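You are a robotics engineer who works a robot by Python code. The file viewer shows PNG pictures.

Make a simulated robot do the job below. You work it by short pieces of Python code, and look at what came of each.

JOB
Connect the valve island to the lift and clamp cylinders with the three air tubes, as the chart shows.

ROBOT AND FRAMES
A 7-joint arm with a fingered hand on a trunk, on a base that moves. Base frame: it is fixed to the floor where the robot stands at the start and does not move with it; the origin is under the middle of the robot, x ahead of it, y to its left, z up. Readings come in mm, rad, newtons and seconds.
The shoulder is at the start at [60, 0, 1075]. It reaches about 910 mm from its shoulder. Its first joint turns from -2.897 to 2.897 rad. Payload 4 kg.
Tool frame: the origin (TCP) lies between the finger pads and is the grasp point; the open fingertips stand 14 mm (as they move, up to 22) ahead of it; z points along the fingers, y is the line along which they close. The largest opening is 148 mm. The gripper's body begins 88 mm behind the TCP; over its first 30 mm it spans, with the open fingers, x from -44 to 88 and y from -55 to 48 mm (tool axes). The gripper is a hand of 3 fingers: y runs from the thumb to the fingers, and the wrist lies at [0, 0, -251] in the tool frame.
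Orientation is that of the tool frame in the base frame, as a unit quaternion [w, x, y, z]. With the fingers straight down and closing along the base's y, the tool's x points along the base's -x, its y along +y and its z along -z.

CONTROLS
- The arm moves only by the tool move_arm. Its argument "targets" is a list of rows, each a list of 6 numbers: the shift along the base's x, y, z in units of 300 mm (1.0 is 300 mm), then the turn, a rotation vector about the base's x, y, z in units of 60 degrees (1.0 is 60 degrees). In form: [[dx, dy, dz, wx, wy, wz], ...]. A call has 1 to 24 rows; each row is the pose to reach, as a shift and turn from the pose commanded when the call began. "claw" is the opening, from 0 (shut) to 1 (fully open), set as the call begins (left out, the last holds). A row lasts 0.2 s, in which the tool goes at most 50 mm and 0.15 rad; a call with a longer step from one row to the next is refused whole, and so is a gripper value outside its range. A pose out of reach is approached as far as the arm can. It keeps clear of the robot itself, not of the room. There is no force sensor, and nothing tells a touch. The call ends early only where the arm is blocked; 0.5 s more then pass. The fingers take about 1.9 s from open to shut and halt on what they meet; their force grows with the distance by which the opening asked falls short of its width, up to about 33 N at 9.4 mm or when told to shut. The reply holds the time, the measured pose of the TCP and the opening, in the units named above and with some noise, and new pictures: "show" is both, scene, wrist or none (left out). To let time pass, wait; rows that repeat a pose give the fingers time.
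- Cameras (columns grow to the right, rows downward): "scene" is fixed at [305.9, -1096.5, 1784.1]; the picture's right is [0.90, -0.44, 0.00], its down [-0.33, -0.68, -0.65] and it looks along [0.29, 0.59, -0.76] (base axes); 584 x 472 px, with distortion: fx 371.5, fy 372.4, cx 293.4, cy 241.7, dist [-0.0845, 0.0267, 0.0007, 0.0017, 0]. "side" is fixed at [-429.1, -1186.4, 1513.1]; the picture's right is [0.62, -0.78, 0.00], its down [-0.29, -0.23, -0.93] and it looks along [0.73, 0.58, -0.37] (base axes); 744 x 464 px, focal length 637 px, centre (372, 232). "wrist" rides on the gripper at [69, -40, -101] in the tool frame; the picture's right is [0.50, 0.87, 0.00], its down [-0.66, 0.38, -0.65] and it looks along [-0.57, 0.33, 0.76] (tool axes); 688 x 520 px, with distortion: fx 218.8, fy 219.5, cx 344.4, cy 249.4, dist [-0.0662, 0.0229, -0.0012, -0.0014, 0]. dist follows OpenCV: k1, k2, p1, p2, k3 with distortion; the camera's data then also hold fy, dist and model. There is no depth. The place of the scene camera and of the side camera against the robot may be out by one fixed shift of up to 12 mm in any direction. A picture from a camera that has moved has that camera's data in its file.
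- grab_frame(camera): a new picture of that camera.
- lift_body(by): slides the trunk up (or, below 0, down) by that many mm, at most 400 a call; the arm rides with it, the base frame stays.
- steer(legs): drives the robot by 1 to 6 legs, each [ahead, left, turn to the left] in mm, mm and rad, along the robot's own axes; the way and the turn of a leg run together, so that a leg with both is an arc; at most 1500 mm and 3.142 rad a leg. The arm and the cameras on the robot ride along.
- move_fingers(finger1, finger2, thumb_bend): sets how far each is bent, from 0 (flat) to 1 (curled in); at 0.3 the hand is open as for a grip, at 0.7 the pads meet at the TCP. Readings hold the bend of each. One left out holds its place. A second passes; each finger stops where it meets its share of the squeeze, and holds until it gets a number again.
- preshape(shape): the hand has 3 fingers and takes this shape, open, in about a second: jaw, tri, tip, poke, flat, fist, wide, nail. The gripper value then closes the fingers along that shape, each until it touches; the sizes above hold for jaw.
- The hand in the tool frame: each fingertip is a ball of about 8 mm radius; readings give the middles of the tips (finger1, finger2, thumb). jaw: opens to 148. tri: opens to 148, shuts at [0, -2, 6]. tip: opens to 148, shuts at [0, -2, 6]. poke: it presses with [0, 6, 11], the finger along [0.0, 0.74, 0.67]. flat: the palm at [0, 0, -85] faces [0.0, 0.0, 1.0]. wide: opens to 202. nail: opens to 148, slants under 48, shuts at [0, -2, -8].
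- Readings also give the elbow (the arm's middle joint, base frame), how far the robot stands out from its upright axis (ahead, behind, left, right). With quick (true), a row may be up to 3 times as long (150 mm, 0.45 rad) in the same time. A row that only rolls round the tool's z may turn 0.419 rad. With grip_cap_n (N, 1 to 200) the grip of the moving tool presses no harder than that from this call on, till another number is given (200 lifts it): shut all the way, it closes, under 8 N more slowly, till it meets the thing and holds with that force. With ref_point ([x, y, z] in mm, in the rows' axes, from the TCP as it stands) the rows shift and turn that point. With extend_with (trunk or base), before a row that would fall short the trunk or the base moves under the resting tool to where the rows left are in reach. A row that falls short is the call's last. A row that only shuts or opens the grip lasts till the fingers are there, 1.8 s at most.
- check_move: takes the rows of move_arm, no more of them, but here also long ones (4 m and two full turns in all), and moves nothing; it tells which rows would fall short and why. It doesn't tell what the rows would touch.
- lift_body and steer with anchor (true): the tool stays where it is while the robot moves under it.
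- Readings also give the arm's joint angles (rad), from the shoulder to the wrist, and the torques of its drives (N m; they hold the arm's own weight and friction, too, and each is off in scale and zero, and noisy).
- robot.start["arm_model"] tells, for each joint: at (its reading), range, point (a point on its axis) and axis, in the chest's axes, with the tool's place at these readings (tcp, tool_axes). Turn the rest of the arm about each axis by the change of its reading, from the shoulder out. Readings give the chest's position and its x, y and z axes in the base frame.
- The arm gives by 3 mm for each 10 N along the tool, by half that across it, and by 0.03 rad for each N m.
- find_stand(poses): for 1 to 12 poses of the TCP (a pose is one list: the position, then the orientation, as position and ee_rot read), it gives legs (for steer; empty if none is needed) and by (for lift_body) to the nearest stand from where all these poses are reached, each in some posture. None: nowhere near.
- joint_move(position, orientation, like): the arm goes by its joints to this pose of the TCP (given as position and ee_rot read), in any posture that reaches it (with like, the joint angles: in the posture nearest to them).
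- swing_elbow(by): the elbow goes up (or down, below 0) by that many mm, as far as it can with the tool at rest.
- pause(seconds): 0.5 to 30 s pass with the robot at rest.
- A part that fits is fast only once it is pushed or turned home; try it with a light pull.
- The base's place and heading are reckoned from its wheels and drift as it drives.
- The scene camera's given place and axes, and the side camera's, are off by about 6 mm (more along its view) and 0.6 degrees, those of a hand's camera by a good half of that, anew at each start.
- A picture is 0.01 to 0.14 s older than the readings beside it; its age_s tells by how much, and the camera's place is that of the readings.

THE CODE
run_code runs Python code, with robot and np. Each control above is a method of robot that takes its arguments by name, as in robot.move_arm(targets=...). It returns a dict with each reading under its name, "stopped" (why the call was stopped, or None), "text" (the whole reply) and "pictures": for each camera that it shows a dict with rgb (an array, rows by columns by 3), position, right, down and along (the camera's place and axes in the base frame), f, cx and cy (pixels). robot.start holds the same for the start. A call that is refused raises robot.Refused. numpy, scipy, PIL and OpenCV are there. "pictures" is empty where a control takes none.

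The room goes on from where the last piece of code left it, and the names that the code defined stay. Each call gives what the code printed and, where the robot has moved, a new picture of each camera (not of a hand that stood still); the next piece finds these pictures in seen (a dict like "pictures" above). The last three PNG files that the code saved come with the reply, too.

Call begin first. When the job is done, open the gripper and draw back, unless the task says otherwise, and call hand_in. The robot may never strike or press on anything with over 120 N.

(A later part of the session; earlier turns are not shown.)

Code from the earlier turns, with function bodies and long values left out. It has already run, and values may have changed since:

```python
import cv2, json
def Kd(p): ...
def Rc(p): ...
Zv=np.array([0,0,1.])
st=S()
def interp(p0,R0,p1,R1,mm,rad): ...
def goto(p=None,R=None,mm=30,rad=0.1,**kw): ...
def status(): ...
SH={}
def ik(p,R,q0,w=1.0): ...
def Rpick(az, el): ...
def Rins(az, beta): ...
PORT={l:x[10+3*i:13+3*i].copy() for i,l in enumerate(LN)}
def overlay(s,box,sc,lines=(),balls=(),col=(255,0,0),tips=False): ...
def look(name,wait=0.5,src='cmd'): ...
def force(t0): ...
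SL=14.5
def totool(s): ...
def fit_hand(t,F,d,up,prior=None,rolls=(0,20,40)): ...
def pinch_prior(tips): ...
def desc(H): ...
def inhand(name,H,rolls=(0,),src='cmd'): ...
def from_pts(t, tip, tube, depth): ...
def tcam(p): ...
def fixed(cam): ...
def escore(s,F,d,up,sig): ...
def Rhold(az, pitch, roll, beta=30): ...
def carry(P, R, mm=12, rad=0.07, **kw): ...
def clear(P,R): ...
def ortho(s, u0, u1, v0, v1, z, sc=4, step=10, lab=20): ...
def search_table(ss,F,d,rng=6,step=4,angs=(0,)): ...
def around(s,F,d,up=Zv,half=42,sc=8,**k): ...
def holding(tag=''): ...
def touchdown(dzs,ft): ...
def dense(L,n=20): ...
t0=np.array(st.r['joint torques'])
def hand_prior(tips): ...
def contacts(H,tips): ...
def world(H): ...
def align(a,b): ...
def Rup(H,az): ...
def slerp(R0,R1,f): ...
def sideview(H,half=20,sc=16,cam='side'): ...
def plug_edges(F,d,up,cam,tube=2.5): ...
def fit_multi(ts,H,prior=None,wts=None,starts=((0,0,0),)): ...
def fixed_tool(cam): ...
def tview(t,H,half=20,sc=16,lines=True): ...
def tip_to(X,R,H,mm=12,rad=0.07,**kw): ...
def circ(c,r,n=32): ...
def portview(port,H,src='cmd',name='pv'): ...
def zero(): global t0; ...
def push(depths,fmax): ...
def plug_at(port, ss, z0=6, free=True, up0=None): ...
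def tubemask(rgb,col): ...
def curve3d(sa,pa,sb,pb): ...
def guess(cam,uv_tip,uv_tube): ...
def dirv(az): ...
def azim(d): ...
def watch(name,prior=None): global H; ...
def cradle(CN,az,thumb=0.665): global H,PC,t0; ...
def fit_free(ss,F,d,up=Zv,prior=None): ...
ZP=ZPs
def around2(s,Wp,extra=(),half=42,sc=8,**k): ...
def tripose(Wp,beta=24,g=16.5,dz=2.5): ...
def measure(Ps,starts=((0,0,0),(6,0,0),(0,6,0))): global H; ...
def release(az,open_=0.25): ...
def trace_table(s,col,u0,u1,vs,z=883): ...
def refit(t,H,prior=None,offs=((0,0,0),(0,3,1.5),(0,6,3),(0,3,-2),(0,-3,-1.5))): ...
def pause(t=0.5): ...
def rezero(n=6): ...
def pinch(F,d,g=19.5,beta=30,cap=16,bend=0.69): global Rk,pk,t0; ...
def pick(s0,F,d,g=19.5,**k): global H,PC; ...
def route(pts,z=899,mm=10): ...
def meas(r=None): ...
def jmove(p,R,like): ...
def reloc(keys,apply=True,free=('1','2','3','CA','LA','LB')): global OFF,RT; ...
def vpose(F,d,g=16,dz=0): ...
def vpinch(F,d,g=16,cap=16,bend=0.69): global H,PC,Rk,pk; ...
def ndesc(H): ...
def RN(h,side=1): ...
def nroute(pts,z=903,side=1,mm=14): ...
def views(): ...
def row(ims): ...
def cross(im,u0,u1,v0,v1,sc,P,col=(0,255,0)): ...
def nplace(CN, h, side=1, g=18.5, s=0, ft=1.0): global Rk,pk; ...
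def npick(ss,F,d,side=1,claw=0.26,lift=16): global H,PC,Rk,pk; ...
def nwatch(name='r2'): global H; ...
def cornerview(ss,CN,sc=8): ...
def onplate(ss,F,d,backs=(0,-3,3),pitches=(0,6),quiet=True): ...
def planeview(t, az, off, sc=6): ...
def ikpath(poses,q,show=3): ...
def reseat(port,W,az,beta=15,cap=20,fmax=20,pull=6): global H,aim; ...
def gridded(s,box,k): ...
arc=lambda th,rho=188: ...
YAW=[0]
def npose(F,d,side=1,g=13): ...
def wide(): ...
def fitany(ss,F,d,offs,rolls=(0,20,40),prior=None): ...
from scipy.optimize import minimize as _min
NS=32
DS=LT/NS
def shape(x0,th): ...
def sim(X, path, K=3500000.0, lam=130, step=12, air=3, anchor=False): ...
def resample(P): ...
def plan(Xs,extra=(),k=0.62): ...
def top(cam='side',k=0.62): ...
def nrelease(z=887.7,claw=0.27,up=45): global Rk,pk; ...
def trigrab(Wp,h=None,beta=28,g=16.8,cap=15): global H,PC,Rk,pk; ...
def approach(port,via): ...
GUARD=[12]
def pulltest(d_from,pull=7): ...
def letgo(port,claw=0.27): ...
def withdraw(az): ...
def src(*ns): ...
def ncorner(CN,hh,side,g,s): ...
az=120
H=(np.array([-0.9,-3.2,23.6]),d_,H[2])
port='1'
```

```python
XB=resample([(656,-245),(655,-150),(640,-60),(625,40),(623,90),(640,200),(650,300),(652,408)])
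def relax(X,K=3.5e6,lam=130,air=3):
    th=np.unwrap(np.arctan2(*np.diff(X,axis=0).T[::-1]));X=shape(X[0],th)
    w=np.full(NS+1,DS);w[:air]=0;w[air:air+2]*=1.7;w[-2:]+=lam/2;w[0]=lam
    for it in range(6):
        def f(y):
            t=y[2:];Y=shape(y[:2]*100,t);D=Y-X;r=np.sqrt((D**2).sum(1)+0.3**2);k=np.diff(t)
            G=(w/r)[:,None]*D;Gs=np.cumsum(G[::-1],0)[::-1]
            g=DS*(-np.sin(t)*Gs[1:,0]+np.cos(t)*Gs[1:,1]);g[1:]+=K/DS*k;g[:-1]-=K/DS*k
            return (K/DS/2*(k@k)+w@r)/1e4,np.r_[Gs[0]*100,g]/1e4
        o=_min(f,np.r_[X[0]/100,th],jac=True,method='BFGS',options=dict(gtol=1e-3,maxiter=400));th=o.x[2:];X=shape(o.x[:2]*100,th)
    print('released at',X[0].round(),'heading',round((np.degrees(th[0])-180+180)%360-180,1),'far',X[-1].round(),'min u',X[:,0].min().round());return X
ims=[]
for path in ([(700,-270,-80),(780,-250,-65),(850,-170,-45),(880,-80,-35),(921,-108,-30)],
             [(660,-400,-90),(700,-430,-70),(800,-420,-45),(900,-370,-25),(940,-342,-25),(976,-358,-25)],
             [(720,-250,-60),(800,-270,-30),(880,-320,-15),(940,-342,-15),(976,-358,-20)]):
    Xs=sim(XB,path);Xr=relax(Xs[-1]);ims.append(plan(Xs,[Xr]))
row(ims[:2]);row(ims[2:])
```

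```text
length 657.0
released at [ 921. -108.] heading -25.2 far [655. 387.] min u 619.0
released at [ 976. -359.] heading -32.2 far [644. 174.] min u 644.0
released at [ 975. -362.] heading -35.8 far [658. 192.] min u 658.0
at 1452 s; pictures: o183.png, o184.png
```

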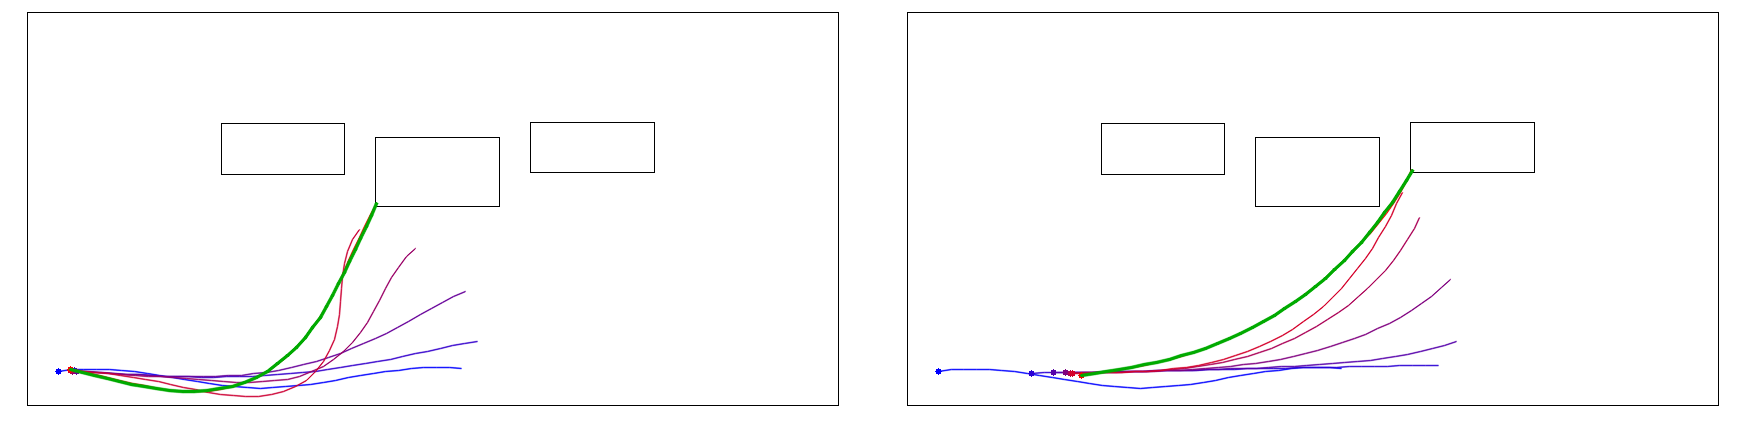

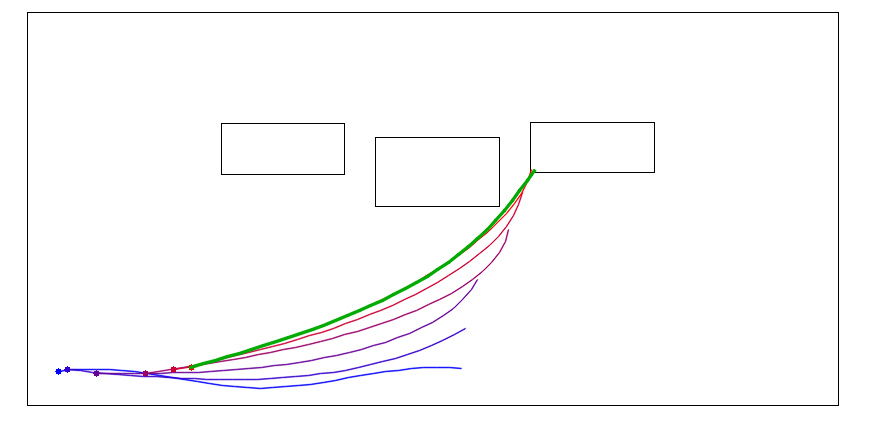

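```python
q0=np.array(st.r['joint angles'])
CC=np.array([971,-356.])
for h in (-28,-35):
    print('h',h)
    Wh=(np.r_[CC+dirv(h)[:2]*18,895.8],dirv(h),Zv);pk,Rk=tripose(Wh,beta=28,g=17.3)
    P=[(np.array([900,-340,1000.]),RN(-25,1)),(np.array([880,-330,990.]),Rins(h-25,0)),(np.array([880,-330,970.]),Rpick(h-10,65)),(pk-dirv(h)*50+[0,0,24],Rk),(pk,Rk)]
    way=[];a=(st.p,st.R)
    for b in P: way+=interp(*a,*b,30,0.15);a=b
    qs=ikpath(way,q0,4)
for az_ in (200,220,240):
    R=Rup(H,az_);p=PORT['LB']-R@(H[0]+H[1]*SL)
    print(az_,[ (ik(p+[0,0,dz],R,q0,0.5)[0].round(2),round(ik(p+[0,0,dz],R,q0,0.5)[1],1)) for dz in (-25,60)],np.linalg.norm(p-R[:,2]*251-[356,-165,1077]).round())
goto(np.array([880,-350,1000.]),Rins(60,0),mm=25,rad=0.13);s1=look('c1')
goto(np.array([915,-375,965.]),Rins(60,0),mm=15);s2=look('c2')
row(cornerview([s1,s2],CC))
```

```text
h -28
0 [ 778. -331. 1052.] [ 0.4   0.31  0.02  1.64 -0.01  1.19 -0.53] 0.0
4 [ 848. -336. 1022.] [ 0.36  0.53  0.03  1.4  -0.01  1.22 -1.05] 0.0
8 [ 898. -339.  999.] [ 0.33  0.7   0.03  1.17 -0.02  1.27 -1.58] 0.0
12 [ 888. -334.  994.] [ 0.33  0.67  0.03  1.25 -0.02  1.22 -2.12] 0.0
16 [ 880. -330.  985.] [ 0.31  0.58  0.03  1.44 -0.08  1.03 -2.53] 0.0
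20 [ 889. -330.  961.] [ 0.2   0.42 -0.01  1.92 -0.66  0.34 -2.15] 0.0
24 [ 923. -330.  925.] [ 0.18  0.62  0.02  2.17 -2.73  0.75 -0.17] 0.0
26 [ 967. -354.  901.] [ 0.22  0.75  0.01  1.98 -2.75  0.69 -0.18] 0.0
h -35
0 [ 778. -331. 1052.] [ 0.4   0.31  0.02  1.64 -0.01  1.19 -0.53] 0.0
4 [ 848. -336. 1022.] [ 0.36  0.53  0.03  1.4  -0.01  1.22 -1.05] 0.0
8 [ 897. -339.  999.] [ 0.33  0.7   0.03  1.18 -0.02  1.26 -1.58] 0.0
12 [ 886. -333.  993.] [ 0.33  0.66  0.03  1.26 -0.02  1.22 -2.12] 0.0
16 [ 880. -330.  980.] [ 0.27  0.52  0.03  1.56 -0.18  0.88 -2.38] 0.0
20 [ 899. -328.  952.] [ 0.12  0.45 -0.03  1.98 -1.29  0.34 -1.4 ] 0.0
24 [ 947. -339.  913.] [ 0.1   0.7  -0.02  2.03 -2.48  0.73 -0.27] 0.0
25 [ 967. -353.  901.] [ 0.13  0.77 -0.02  1.94 -2.5   0.7  -0.28] 0.0
200 [(array([-0.38,  0.94,  0.05,  0.91, -0.07,  0.96,  0.07]), np.float64(0.0)), (array([-0.38,  0.92,  0.04,  0.69, -0.06,  1.21,  0.06]), np.float64(0.0))] 636.0
220 [(array([-0.32,  0.96,  0.06,  0.88,  0.07,  1.  , -0.38]), np.float64(0.0)), (array([-0.33,  0.94,  0.05,  0.64,  0.07,  1.25, -0.36]), np.float64(0.0))] 640.0
240 [(array([-0.28,  1.04,  0.07,  0.72,  0.18,  1.14, -0.8 ]), np.float64(0.0)), (array([-0.3 ,  1.12,  0.05,  0.3 ,  0.17,  1.48, -0.73]), np.float64(0.1))] 655.0
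at 1458 s; pictures: scene, wrist, side, o185.png
```

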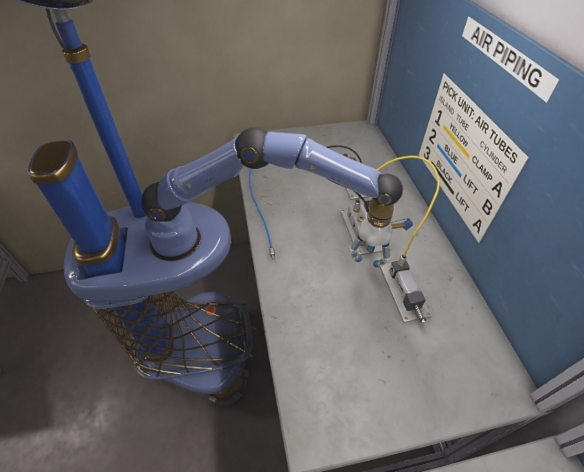

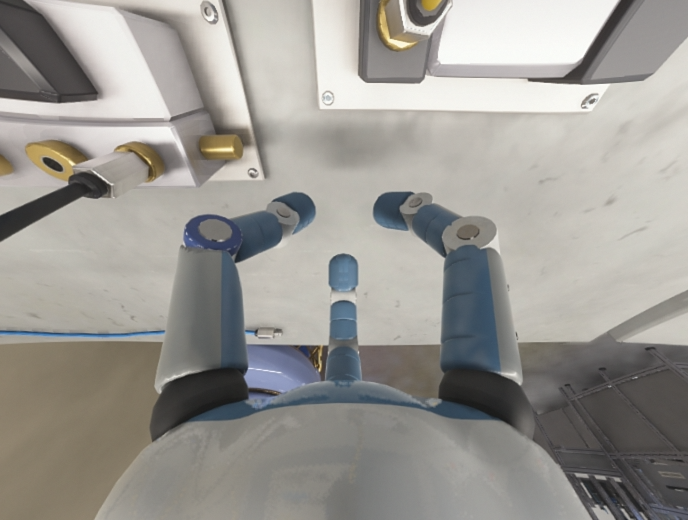

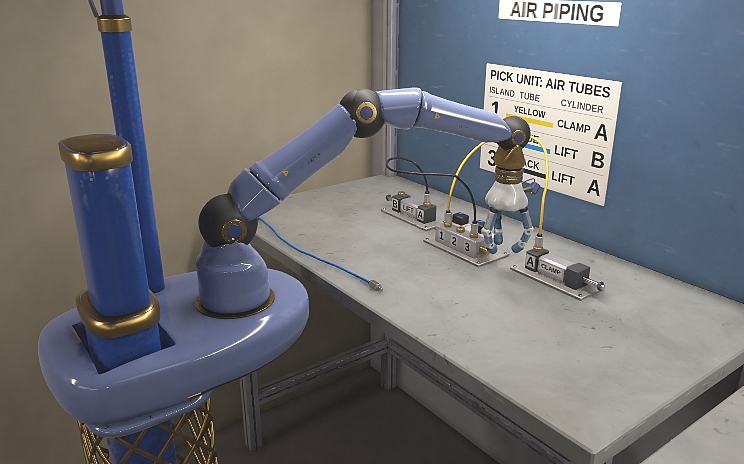

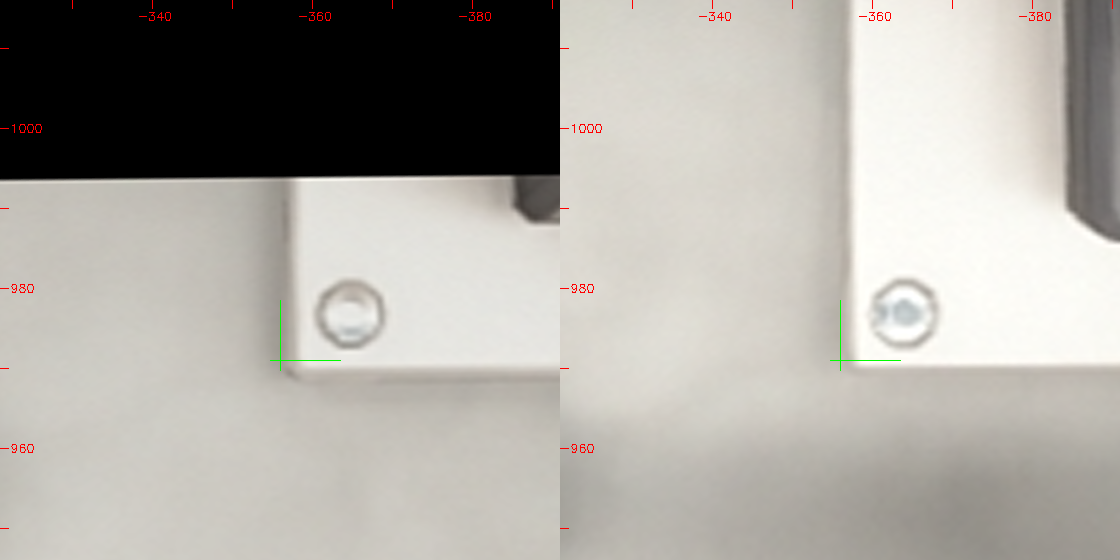

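```python
CC=np.array([969.8,-357.2])
goto(np.array([830,-360,1000.]),Rins(100,0),mm=25,rad=0.14)
goto(np.array([740,-330,990.]),Rins(180,0),mm=25,rad=0.14)
st.r=robot.preshape(shape='nail');goto(claw=0.3,grip_cap_n=5)
goto(np.array([665,-255,960.]),Rins(180,0),mm=25);s0=look('v0');status()
F,d=search_table([s0],np.array([656,-257,ZP]),dirv(-90),rng=8,angs=(-5,0,5))
row([around(s0,F,d)])
```

```text
t 1467.9 p [ 663.7 -253.2  961.5] err [-1.3  1.8  1.5] rot err deg [-0.34  0.12 -0.42] 
 q [0.38, 0.075, 0.101, 2.265, -0.019, 0.801, -0.267] elbow [ 420. -182. 1415.] 
 open 42.7 [0.62, 0.62, 0.51] [[25.9, 15.2, -8.3], [-25.8, 15.1, -8.0], [-0.8, -30.0, -7.6]]
score 10.8 [ 653.7 -258.7  887.7] az -90.1
at 1468 s; pictures: scene, wrist, side, o186.png
```

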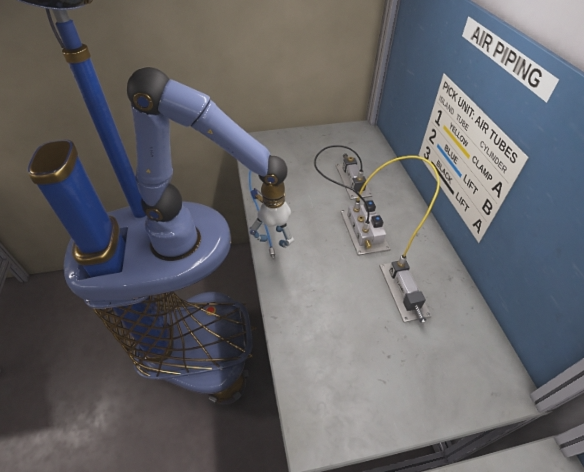

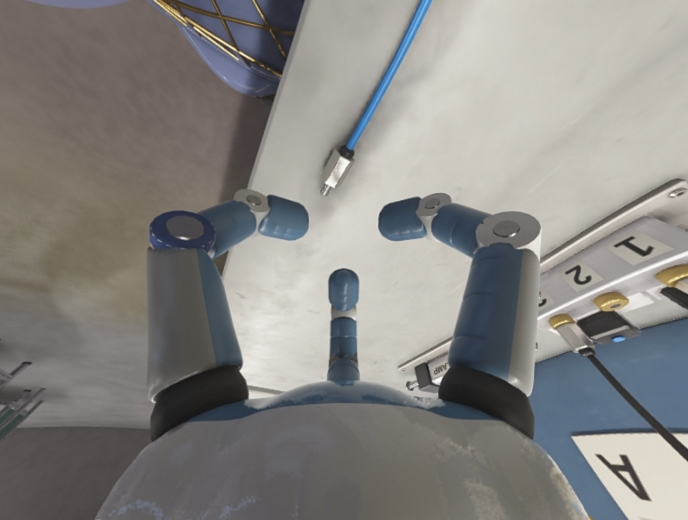

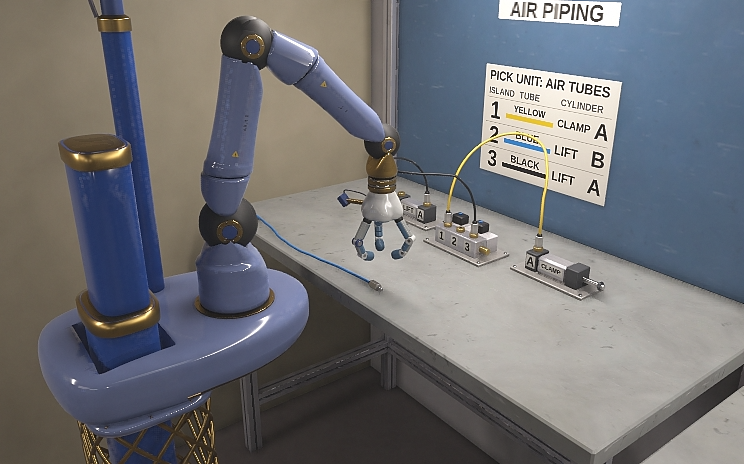

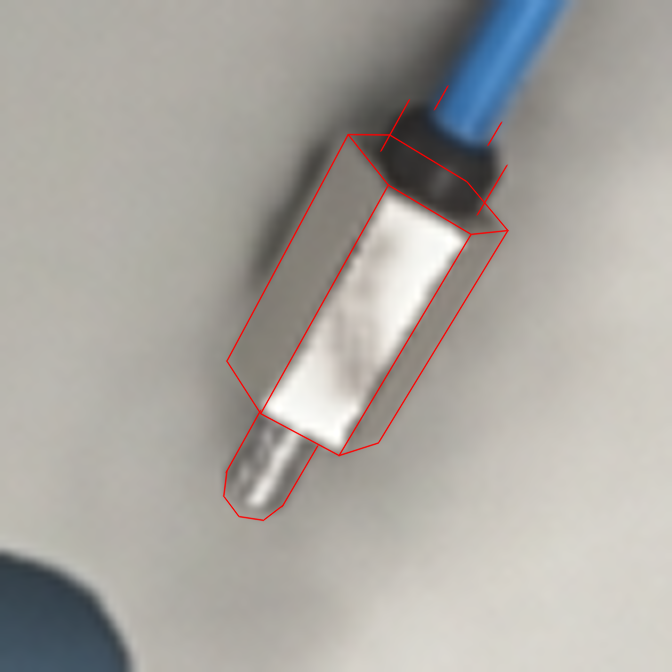

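```python
print(YAW)
ims=npick([s0],F,d,1,claw=0.26,lift=14);row(ims)
```

```text
[0]
score 9.9 [ 652.8 -258.8  887.7] az -91.1
1 [ 0.1  0.1 -0.5]; 0 [-0.1  0.2  0.7]; -0.5 [ 0.1  0.  -0.2]; -1 [0.1 0.1 0.2]; -1.5 [0.2 0.  0.1]; -2 [ 0.3 -0.3  2.7]; 
[0.1 0.1 0.1] [[15.8, 8.3, -9.5], [-15.8, 10.1, -9.6], [0.1, -21.7, -8.8]] 24.4
10.9 F [-13.2  -6.1  -8.2] d [-0.999  0.001  0.033] up [-0.03  0.05 -1.  ] 23.9 [[15.8, 8.3, -9.5], [-16.0, 8.7, -6.8], [-0.5, -21.3, -7.4]]
at 1482 s; pictures: scene, wrist, side, o187.png
```

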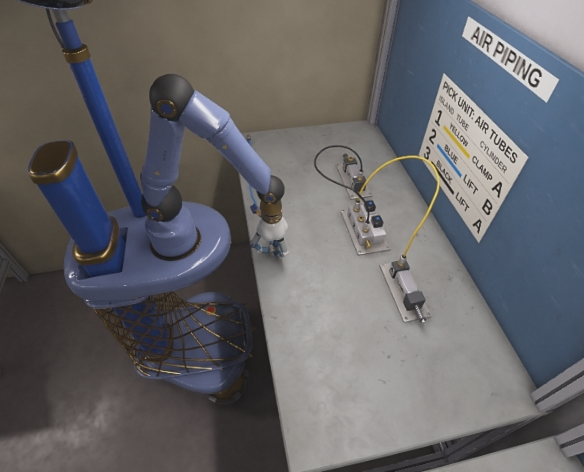

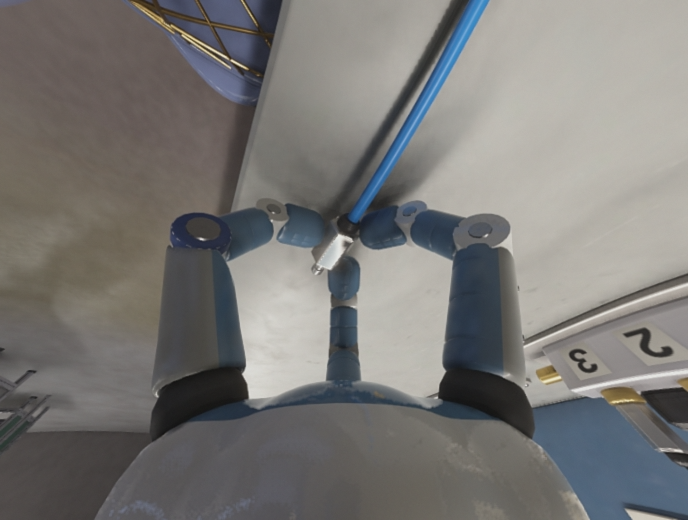

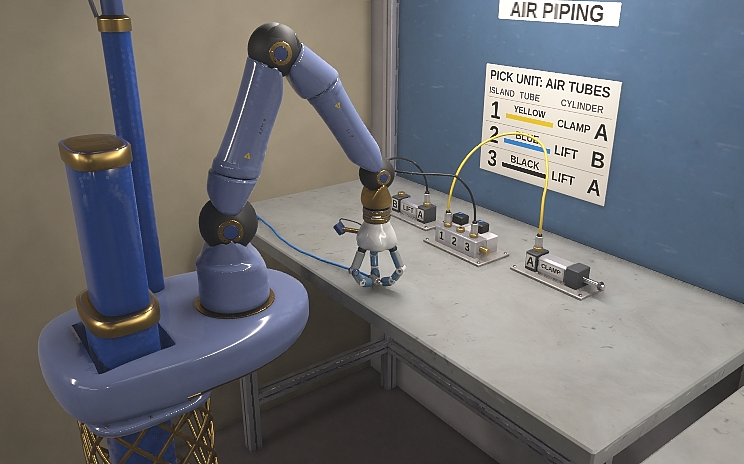

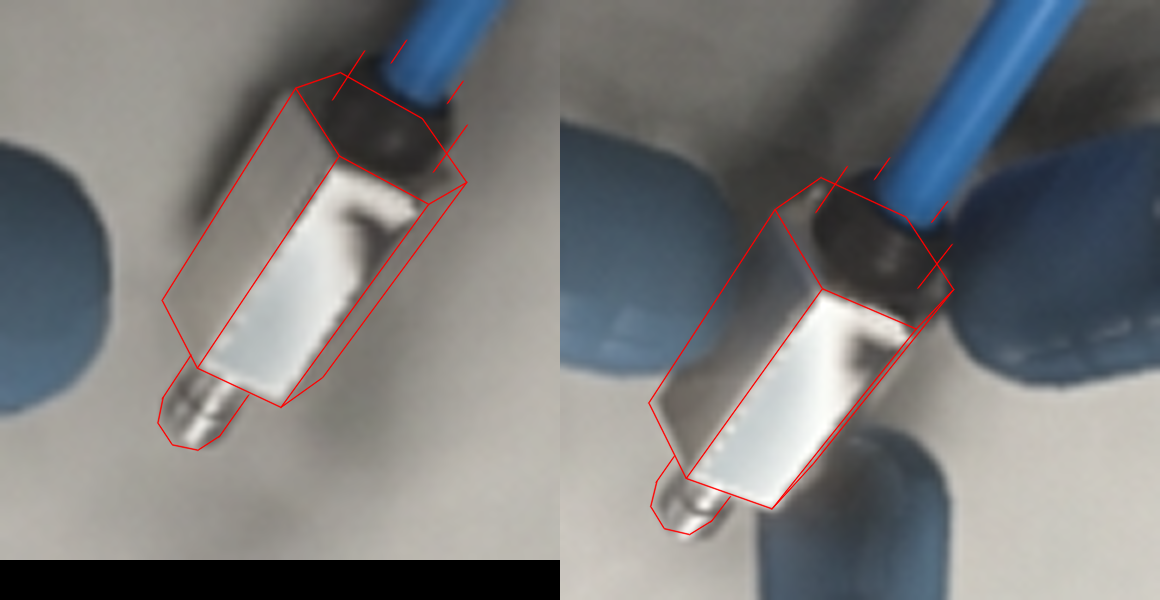

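```python
t=totool(SH['r2'])
n=np.array([0.5,-0.866,0])
for px in ((482,231),(411,211)):
    K,D=Kd(t);x=cv2.undistortPoints(np.array([[px]],float),K,np.array(D))[0,0];ray=Rc(t).T@np.r_[x,1];X=t['position']+ray*(9-n@t['position'])/(n@ray)-9*n;print('joint r',np.hypot(*X[:2]).round(1),'z',X[2].round(1))
ok=nroute([(660,-320,-90),(665,-400,-86),(700,-430,-70)],z=902,side=1)
im=nwatch()
if ok: ok=nroute([(800,-425,-45),(880,-390,-30)],z=903,side=1)
row([im,nwatch()]);row([top('scene'),top('side')])
```

```text
joint r 59.1 z -44.7
joint r 40.7 z -16.9
(660, -320, -90) 23.9; (665, -400, -86) 23.6; (700, -430, -70) 23.6; 
9.8 F [-12.9  -6.3  -8.2] d [-0.999 -0.02   0.025] up [-0.03  0.01 -1.  ] 23.6 [[15.8, 8.3, -9.5], [-16.0, 8.7, -6.8], [-0.5, -21.3, -7.4]]
(800, -425, -45) 23.6; (880, -390, -30) 23.6; 
8.2 F [-12.8  -6.4  -8.1] d [-0.999 -0.023  0.035] up [-0.04  0.07 -1.  ] 23.6 [[15.8, 8.3, -9.5], [-16.0, 8.7, -6.8], [-0.5, -21.3, -7.4]]
at 1491 s; pictures: scene, wrist, side, o188.png, o189.png
```

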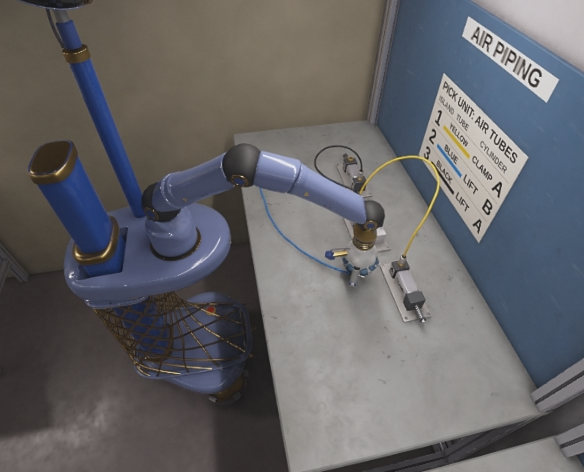

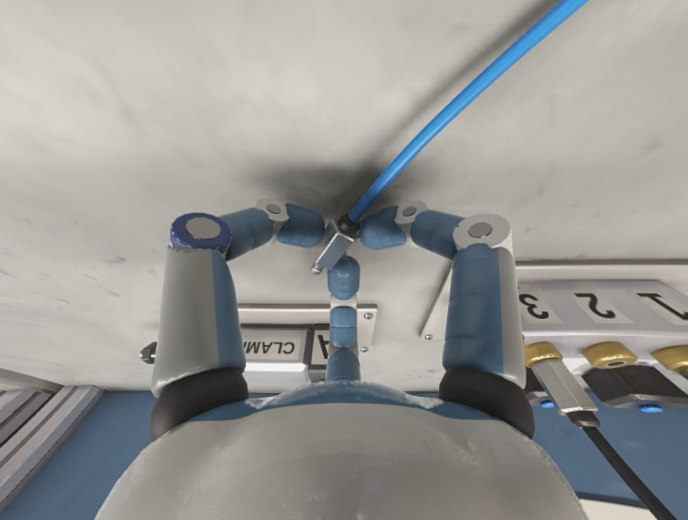

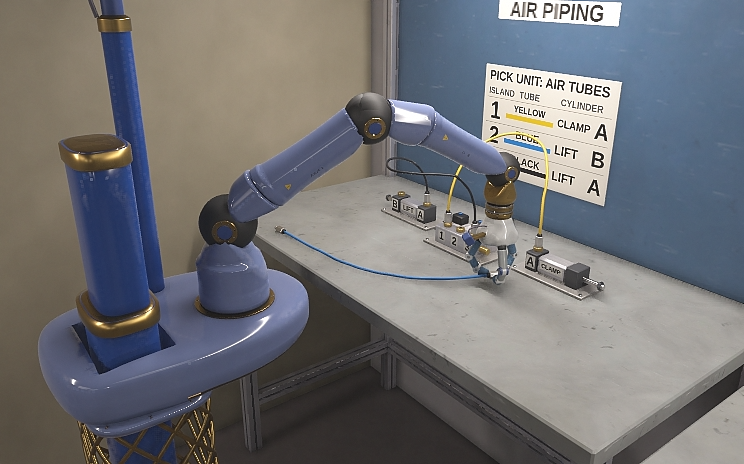

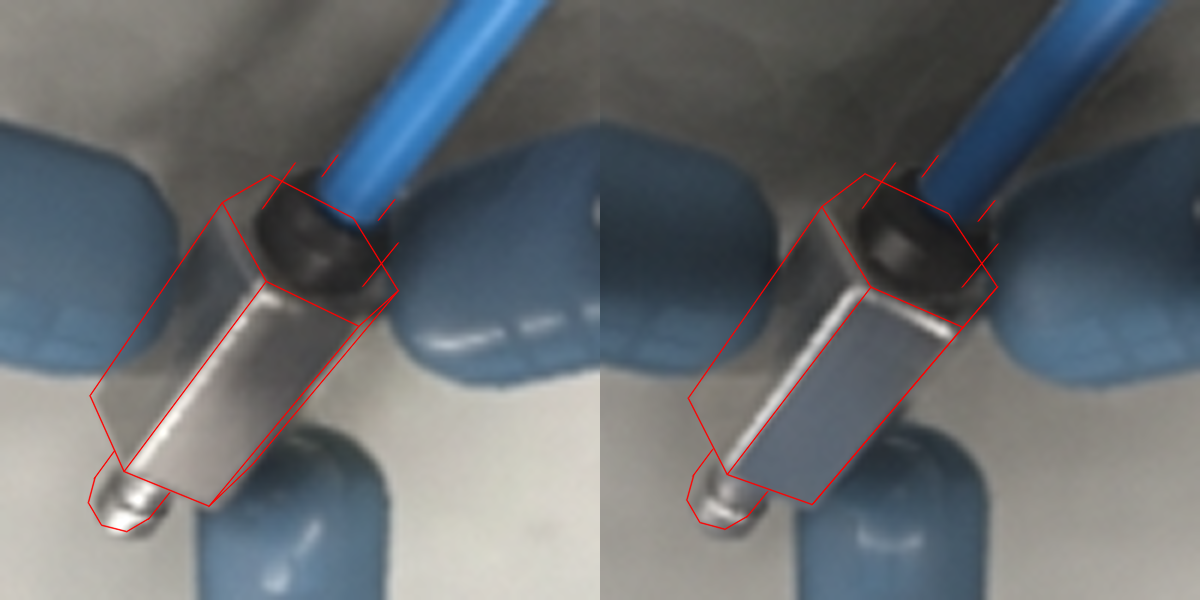

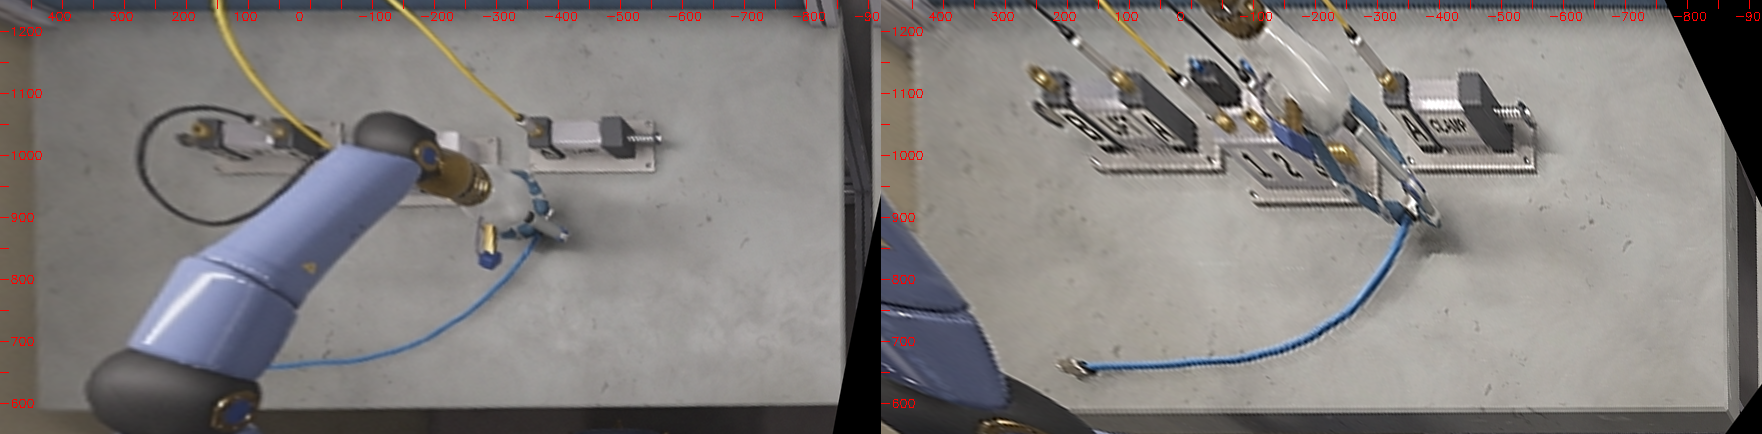

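```python
X1=sim(XB,[(660,-320,-90),(665,-400,-86),(700,-430,-70),(800,-425,-45),(880,-390,-30)])[-1];print(X1[-1])
for path in ([(930,-362,-25),(950,-350,-25),(974.5,-361,-28)],[(930,-385,-25),(955,-365,-22),(974.5,-361,-28)],[(930,-375,-10),(950,-352,-10),(974.5,-361,-15),(974.5,-361,-28)]):
    Xr=relax(sim(X1,path)[-1])
ok=nroute([(925,-378,-22),(945,-358,-22)],z=905,side=1,mm=10)
im=nwatch();row([im]+views())
```

```text
[648.181841   187.37772974]
released at [ 974. -362.] heading -32.7 far [644. 171.] min u 644.0
released at [ 974. -362.] heading -30.2 far [645. 165.] min u 645.0
released at [ 974. -362.] heading -26.5 far [644. 162.] min u 644.0
(925, -378, -22) 23.6; (945, -358, -22) 23.6; 
8.2 F [-12.5  -6.8  -9.6] d [-0.999 -0.03  -0.02 ] up [ 0.02 -0.01 -1.  ] 23.5 [[17.6, 9.1, -8.2], [-16.0, 8.7, -6.8], [-0.5, -21.3, -7.4]]
at 1494 s; pictures: scene, wrist, side, o190.png
```

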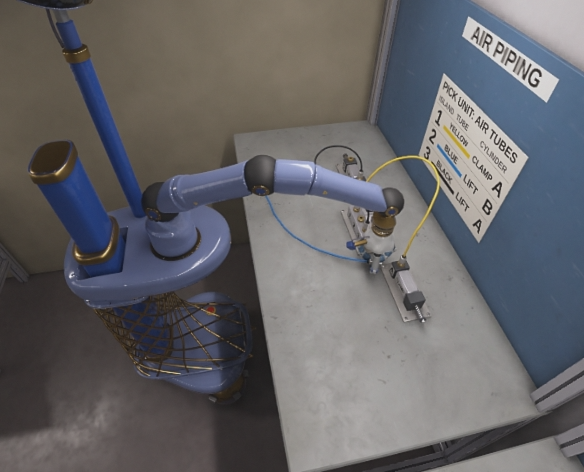

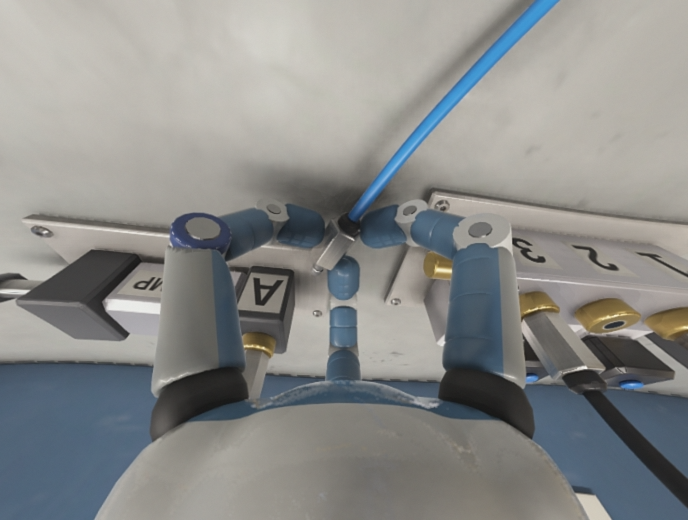

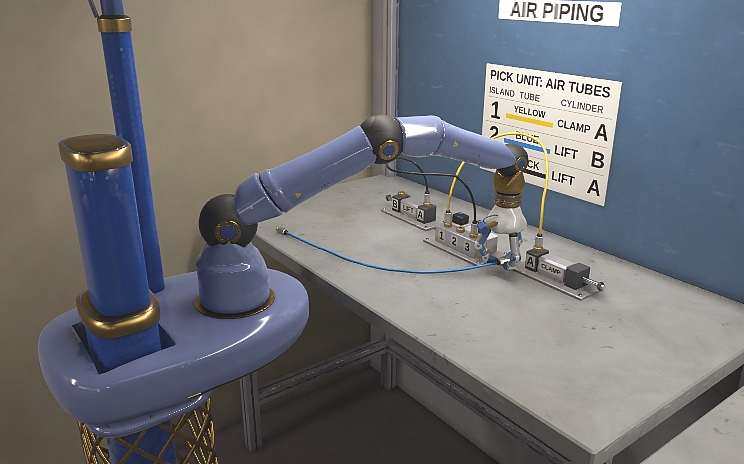

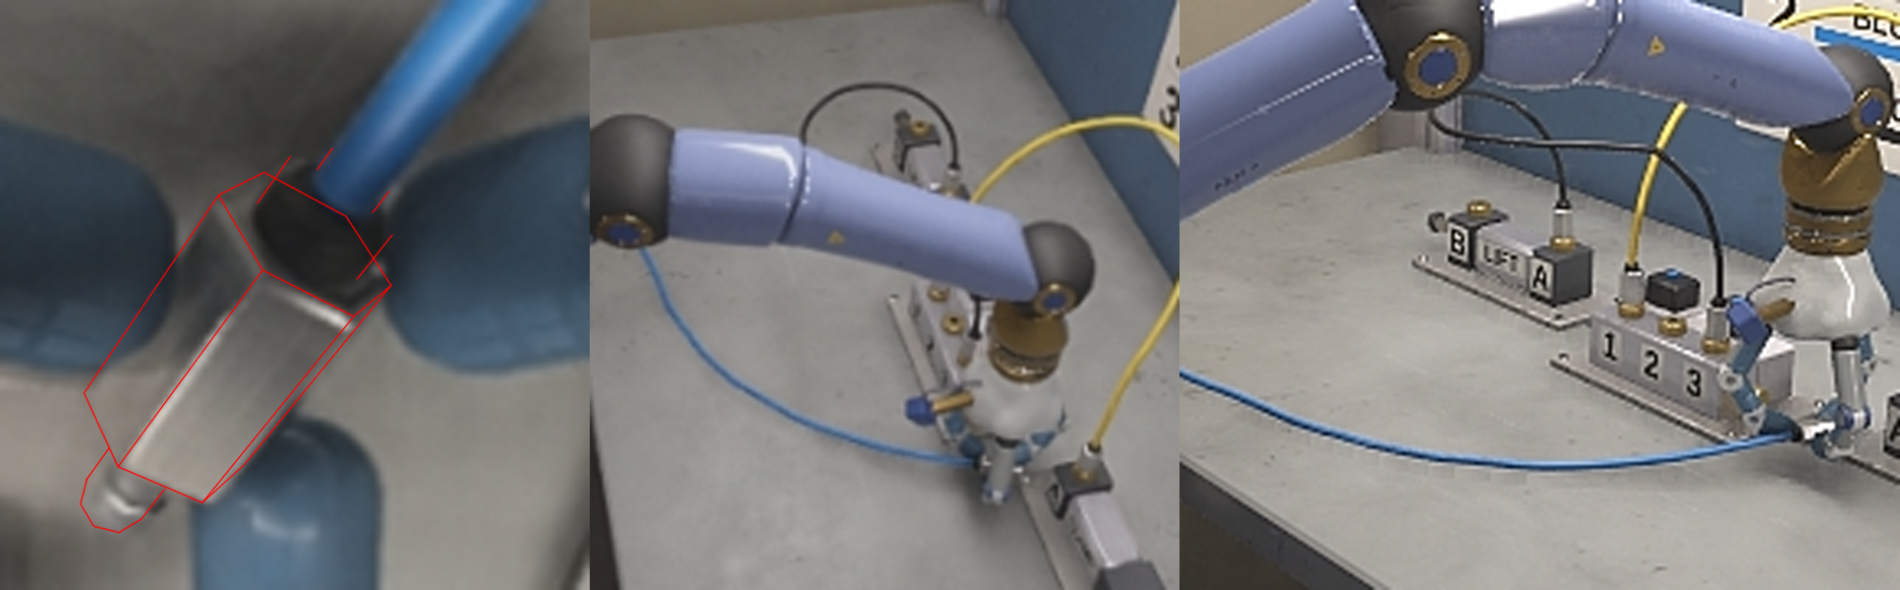

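```python
d_=np.array([-1,-0.015,0.03]);d_/=np.linalg.norm(d_);H=(np.array([-13,-6.2,-8.2]),d_,np.array([0,0,-1.]))
CN=CC
pk,Rk,Fw,d=ncorner(CN,-20,1,18,-2);print(pk,Fw,azim(d))
goto(pk-d*12+[0,0,8],Rk,mm=6);goto(pk+[0,0,5],Rk,mm=4);goto(pk+[0,0,3.5],Rk,mm=3);zero()
dz=touchdown([2.5,1.5,1,.5,0,-.5,-1,-1.5,-2,-2.5,-3,-3.5,-4],0.9)
s=look('r2');status()
row([overlay(s,(270,170,420,330),5,[np.array([[CN[0]+30,CN[1],888],[*CN,888],[CN[0],CN[1]-30,888]])]),views()[1]])
```

```text
[ 975.81259943 -355.20591686  887.21021919] [ 985.90807861 -365.47827297  895.8       ] -20.859372243644675
2.5 [ 0.  -0.   0.1]; 1.5 [-0.1 -0.   0.1]; 1 [ 0.1 -0.1  0.1]; 0.5 [-0.1 -0.  -0. ]; 0 [-0.  -0.  -0.1]; -0.5 [-0.   0.1  0.2]; -1 [-0.   0.   0.1]; -1.5 [-0.1 -0.2  0.7]; -2 [-0.1 -0.2  2.9]; 
t 1507.4 p [ 974.3 -353.8  887.8] err [-1.5  1.4  2.6] rot err deg [-0.35 -0.1  -0.53] 
 q [0.387, 1.173, 0.305, 0.651, -0.293, 1.342, -1.419] elbow [ 667. -277. 1174.] 
 open 24.2 [0.7, 0.7, 0.56] [[16.5, 9.9, -8.7], [-16.1, 8.9, -9.1], [-0.2, -21.3, -8.9]]
at 1507 s; pictures: scene, wrist, side, o191.png
```

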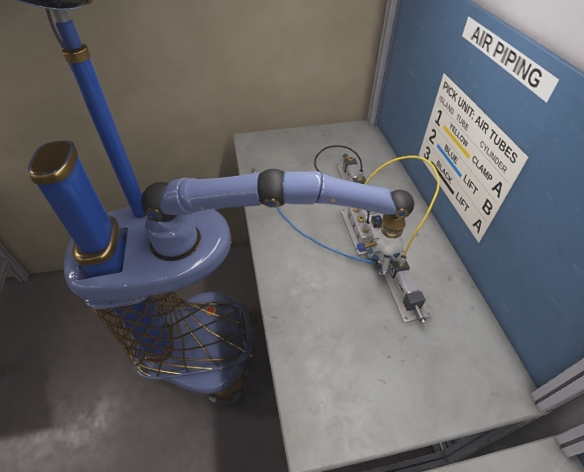

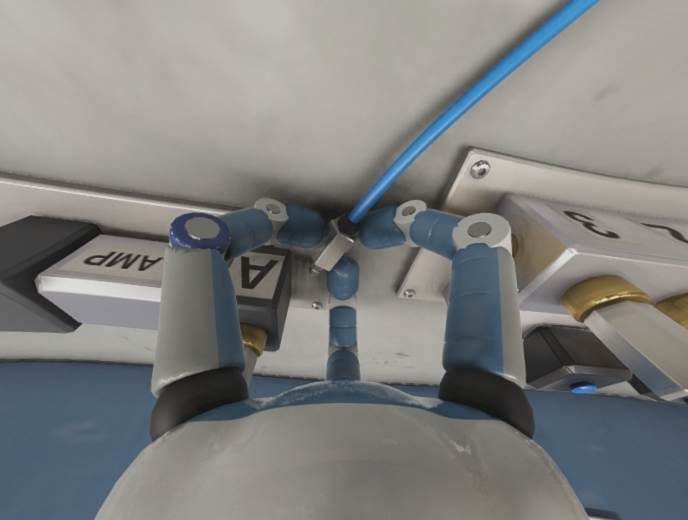

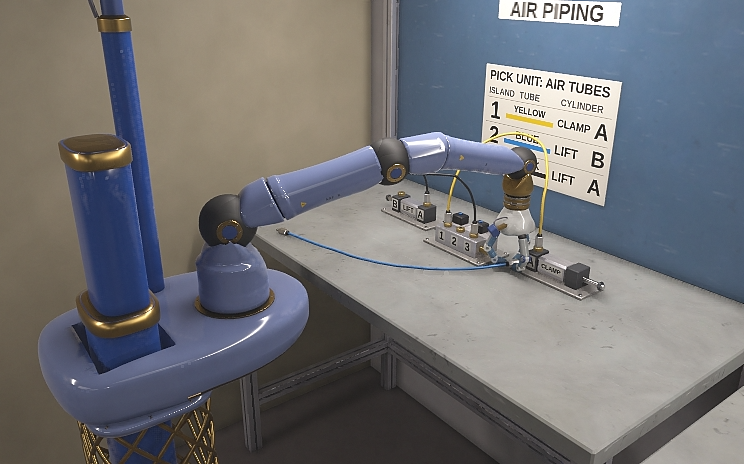

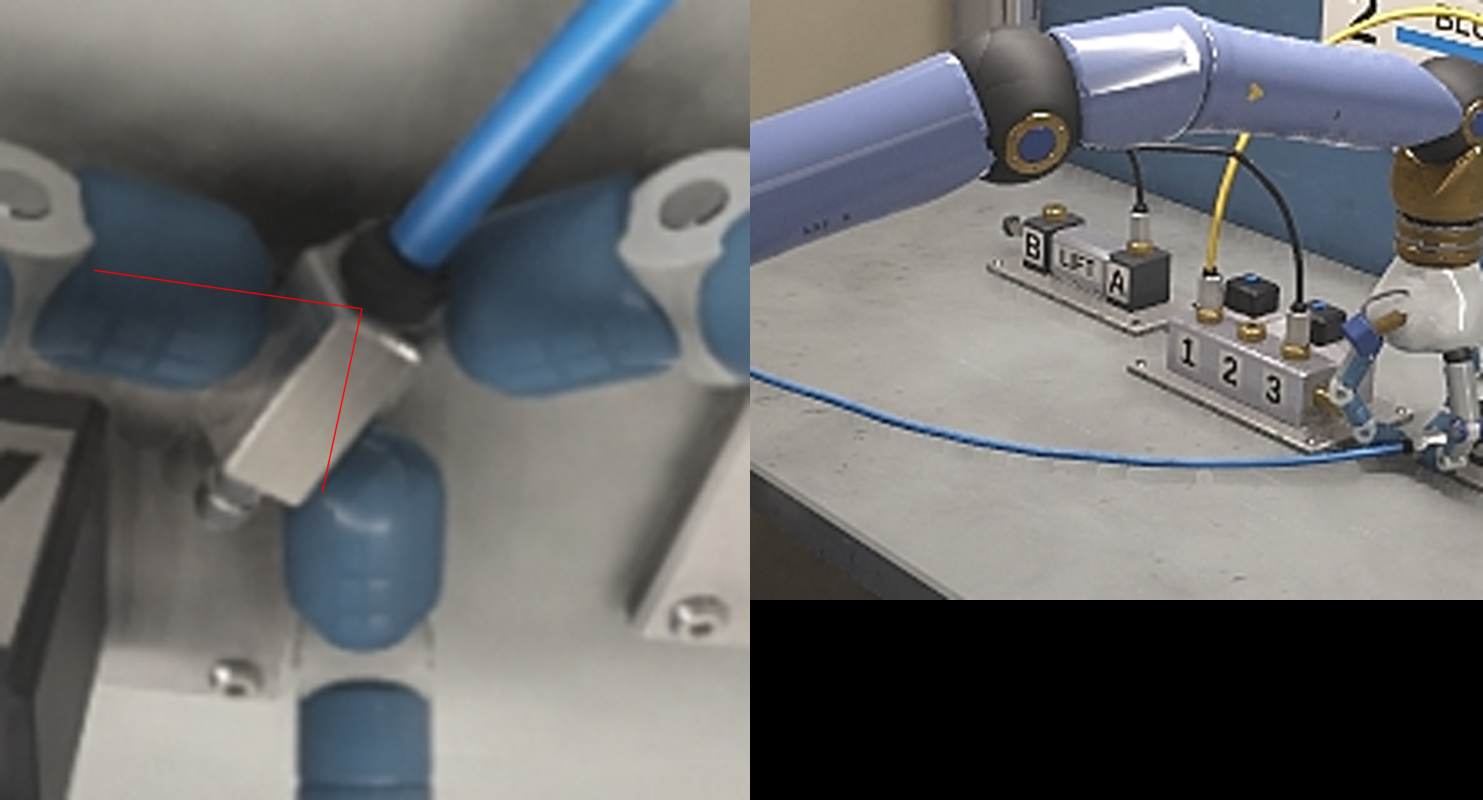

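```python
goto(st.p+[0,0,0.8]);ims=[]
for c in (0.19,0.225):
    goto(claw=c);pause(1.0);s=look('r2');print(force(t0).round(1),st.r['opening'],st.r['fingertips']);ims.append(overlay(s,(270,170,420,330),4))
p0=st.p.copy()
goto(p0+[0,0.5,4],mm=2);goto(p0+[0,1,12],mm=2);goto(p0+[-2,1,22],mm=3);s1=look('v1');ims.append(overlay(s1,(270,130,420,290),4));row(ims)
goto(p0+[-8,-2,40],mm=8);s2=look('v2')
Wp=onplate([s1,s2],np.r_[CN+dirv(-30)[:2]*18.5,895.8],dirv(-30),backs=(0,-2,2))
row([around(s1,*Wp),around(s2,*Wp)])
```

```text
[-0.   0.2  1.4] 27.2 [[17.5, 9.9, -9.4], [-18.7, 9.3, -8.5], [0.4, -22.9, -9.1]]
[-0.3 -0.2  1.4] 32.4 [[19.9, 10.8, -9.3], [-20.6, 11.3, -9.2], [0.0, -26.0, -8.9]]
8.22 [ 985.2 -368.3  895.5] [ 0.832 -0.552 -0.049] [0.08 0.03 1.  ] az -33.6
8.21 [ 985.3 -368.4  895.4] [ 0.831 -0.554 -0.042] [0.07 0.03 1.  ] az -33.7
8.21 [ 985.5 -368.2  895.3] [ 0.835 -0.547 -0.051] [0.07 0.01 1.  ] az -33.2
apex behind face 19.0 left of axis 0.7
at 1518 s; pictures: scene, wrist, side, o192.png, o193.png
```

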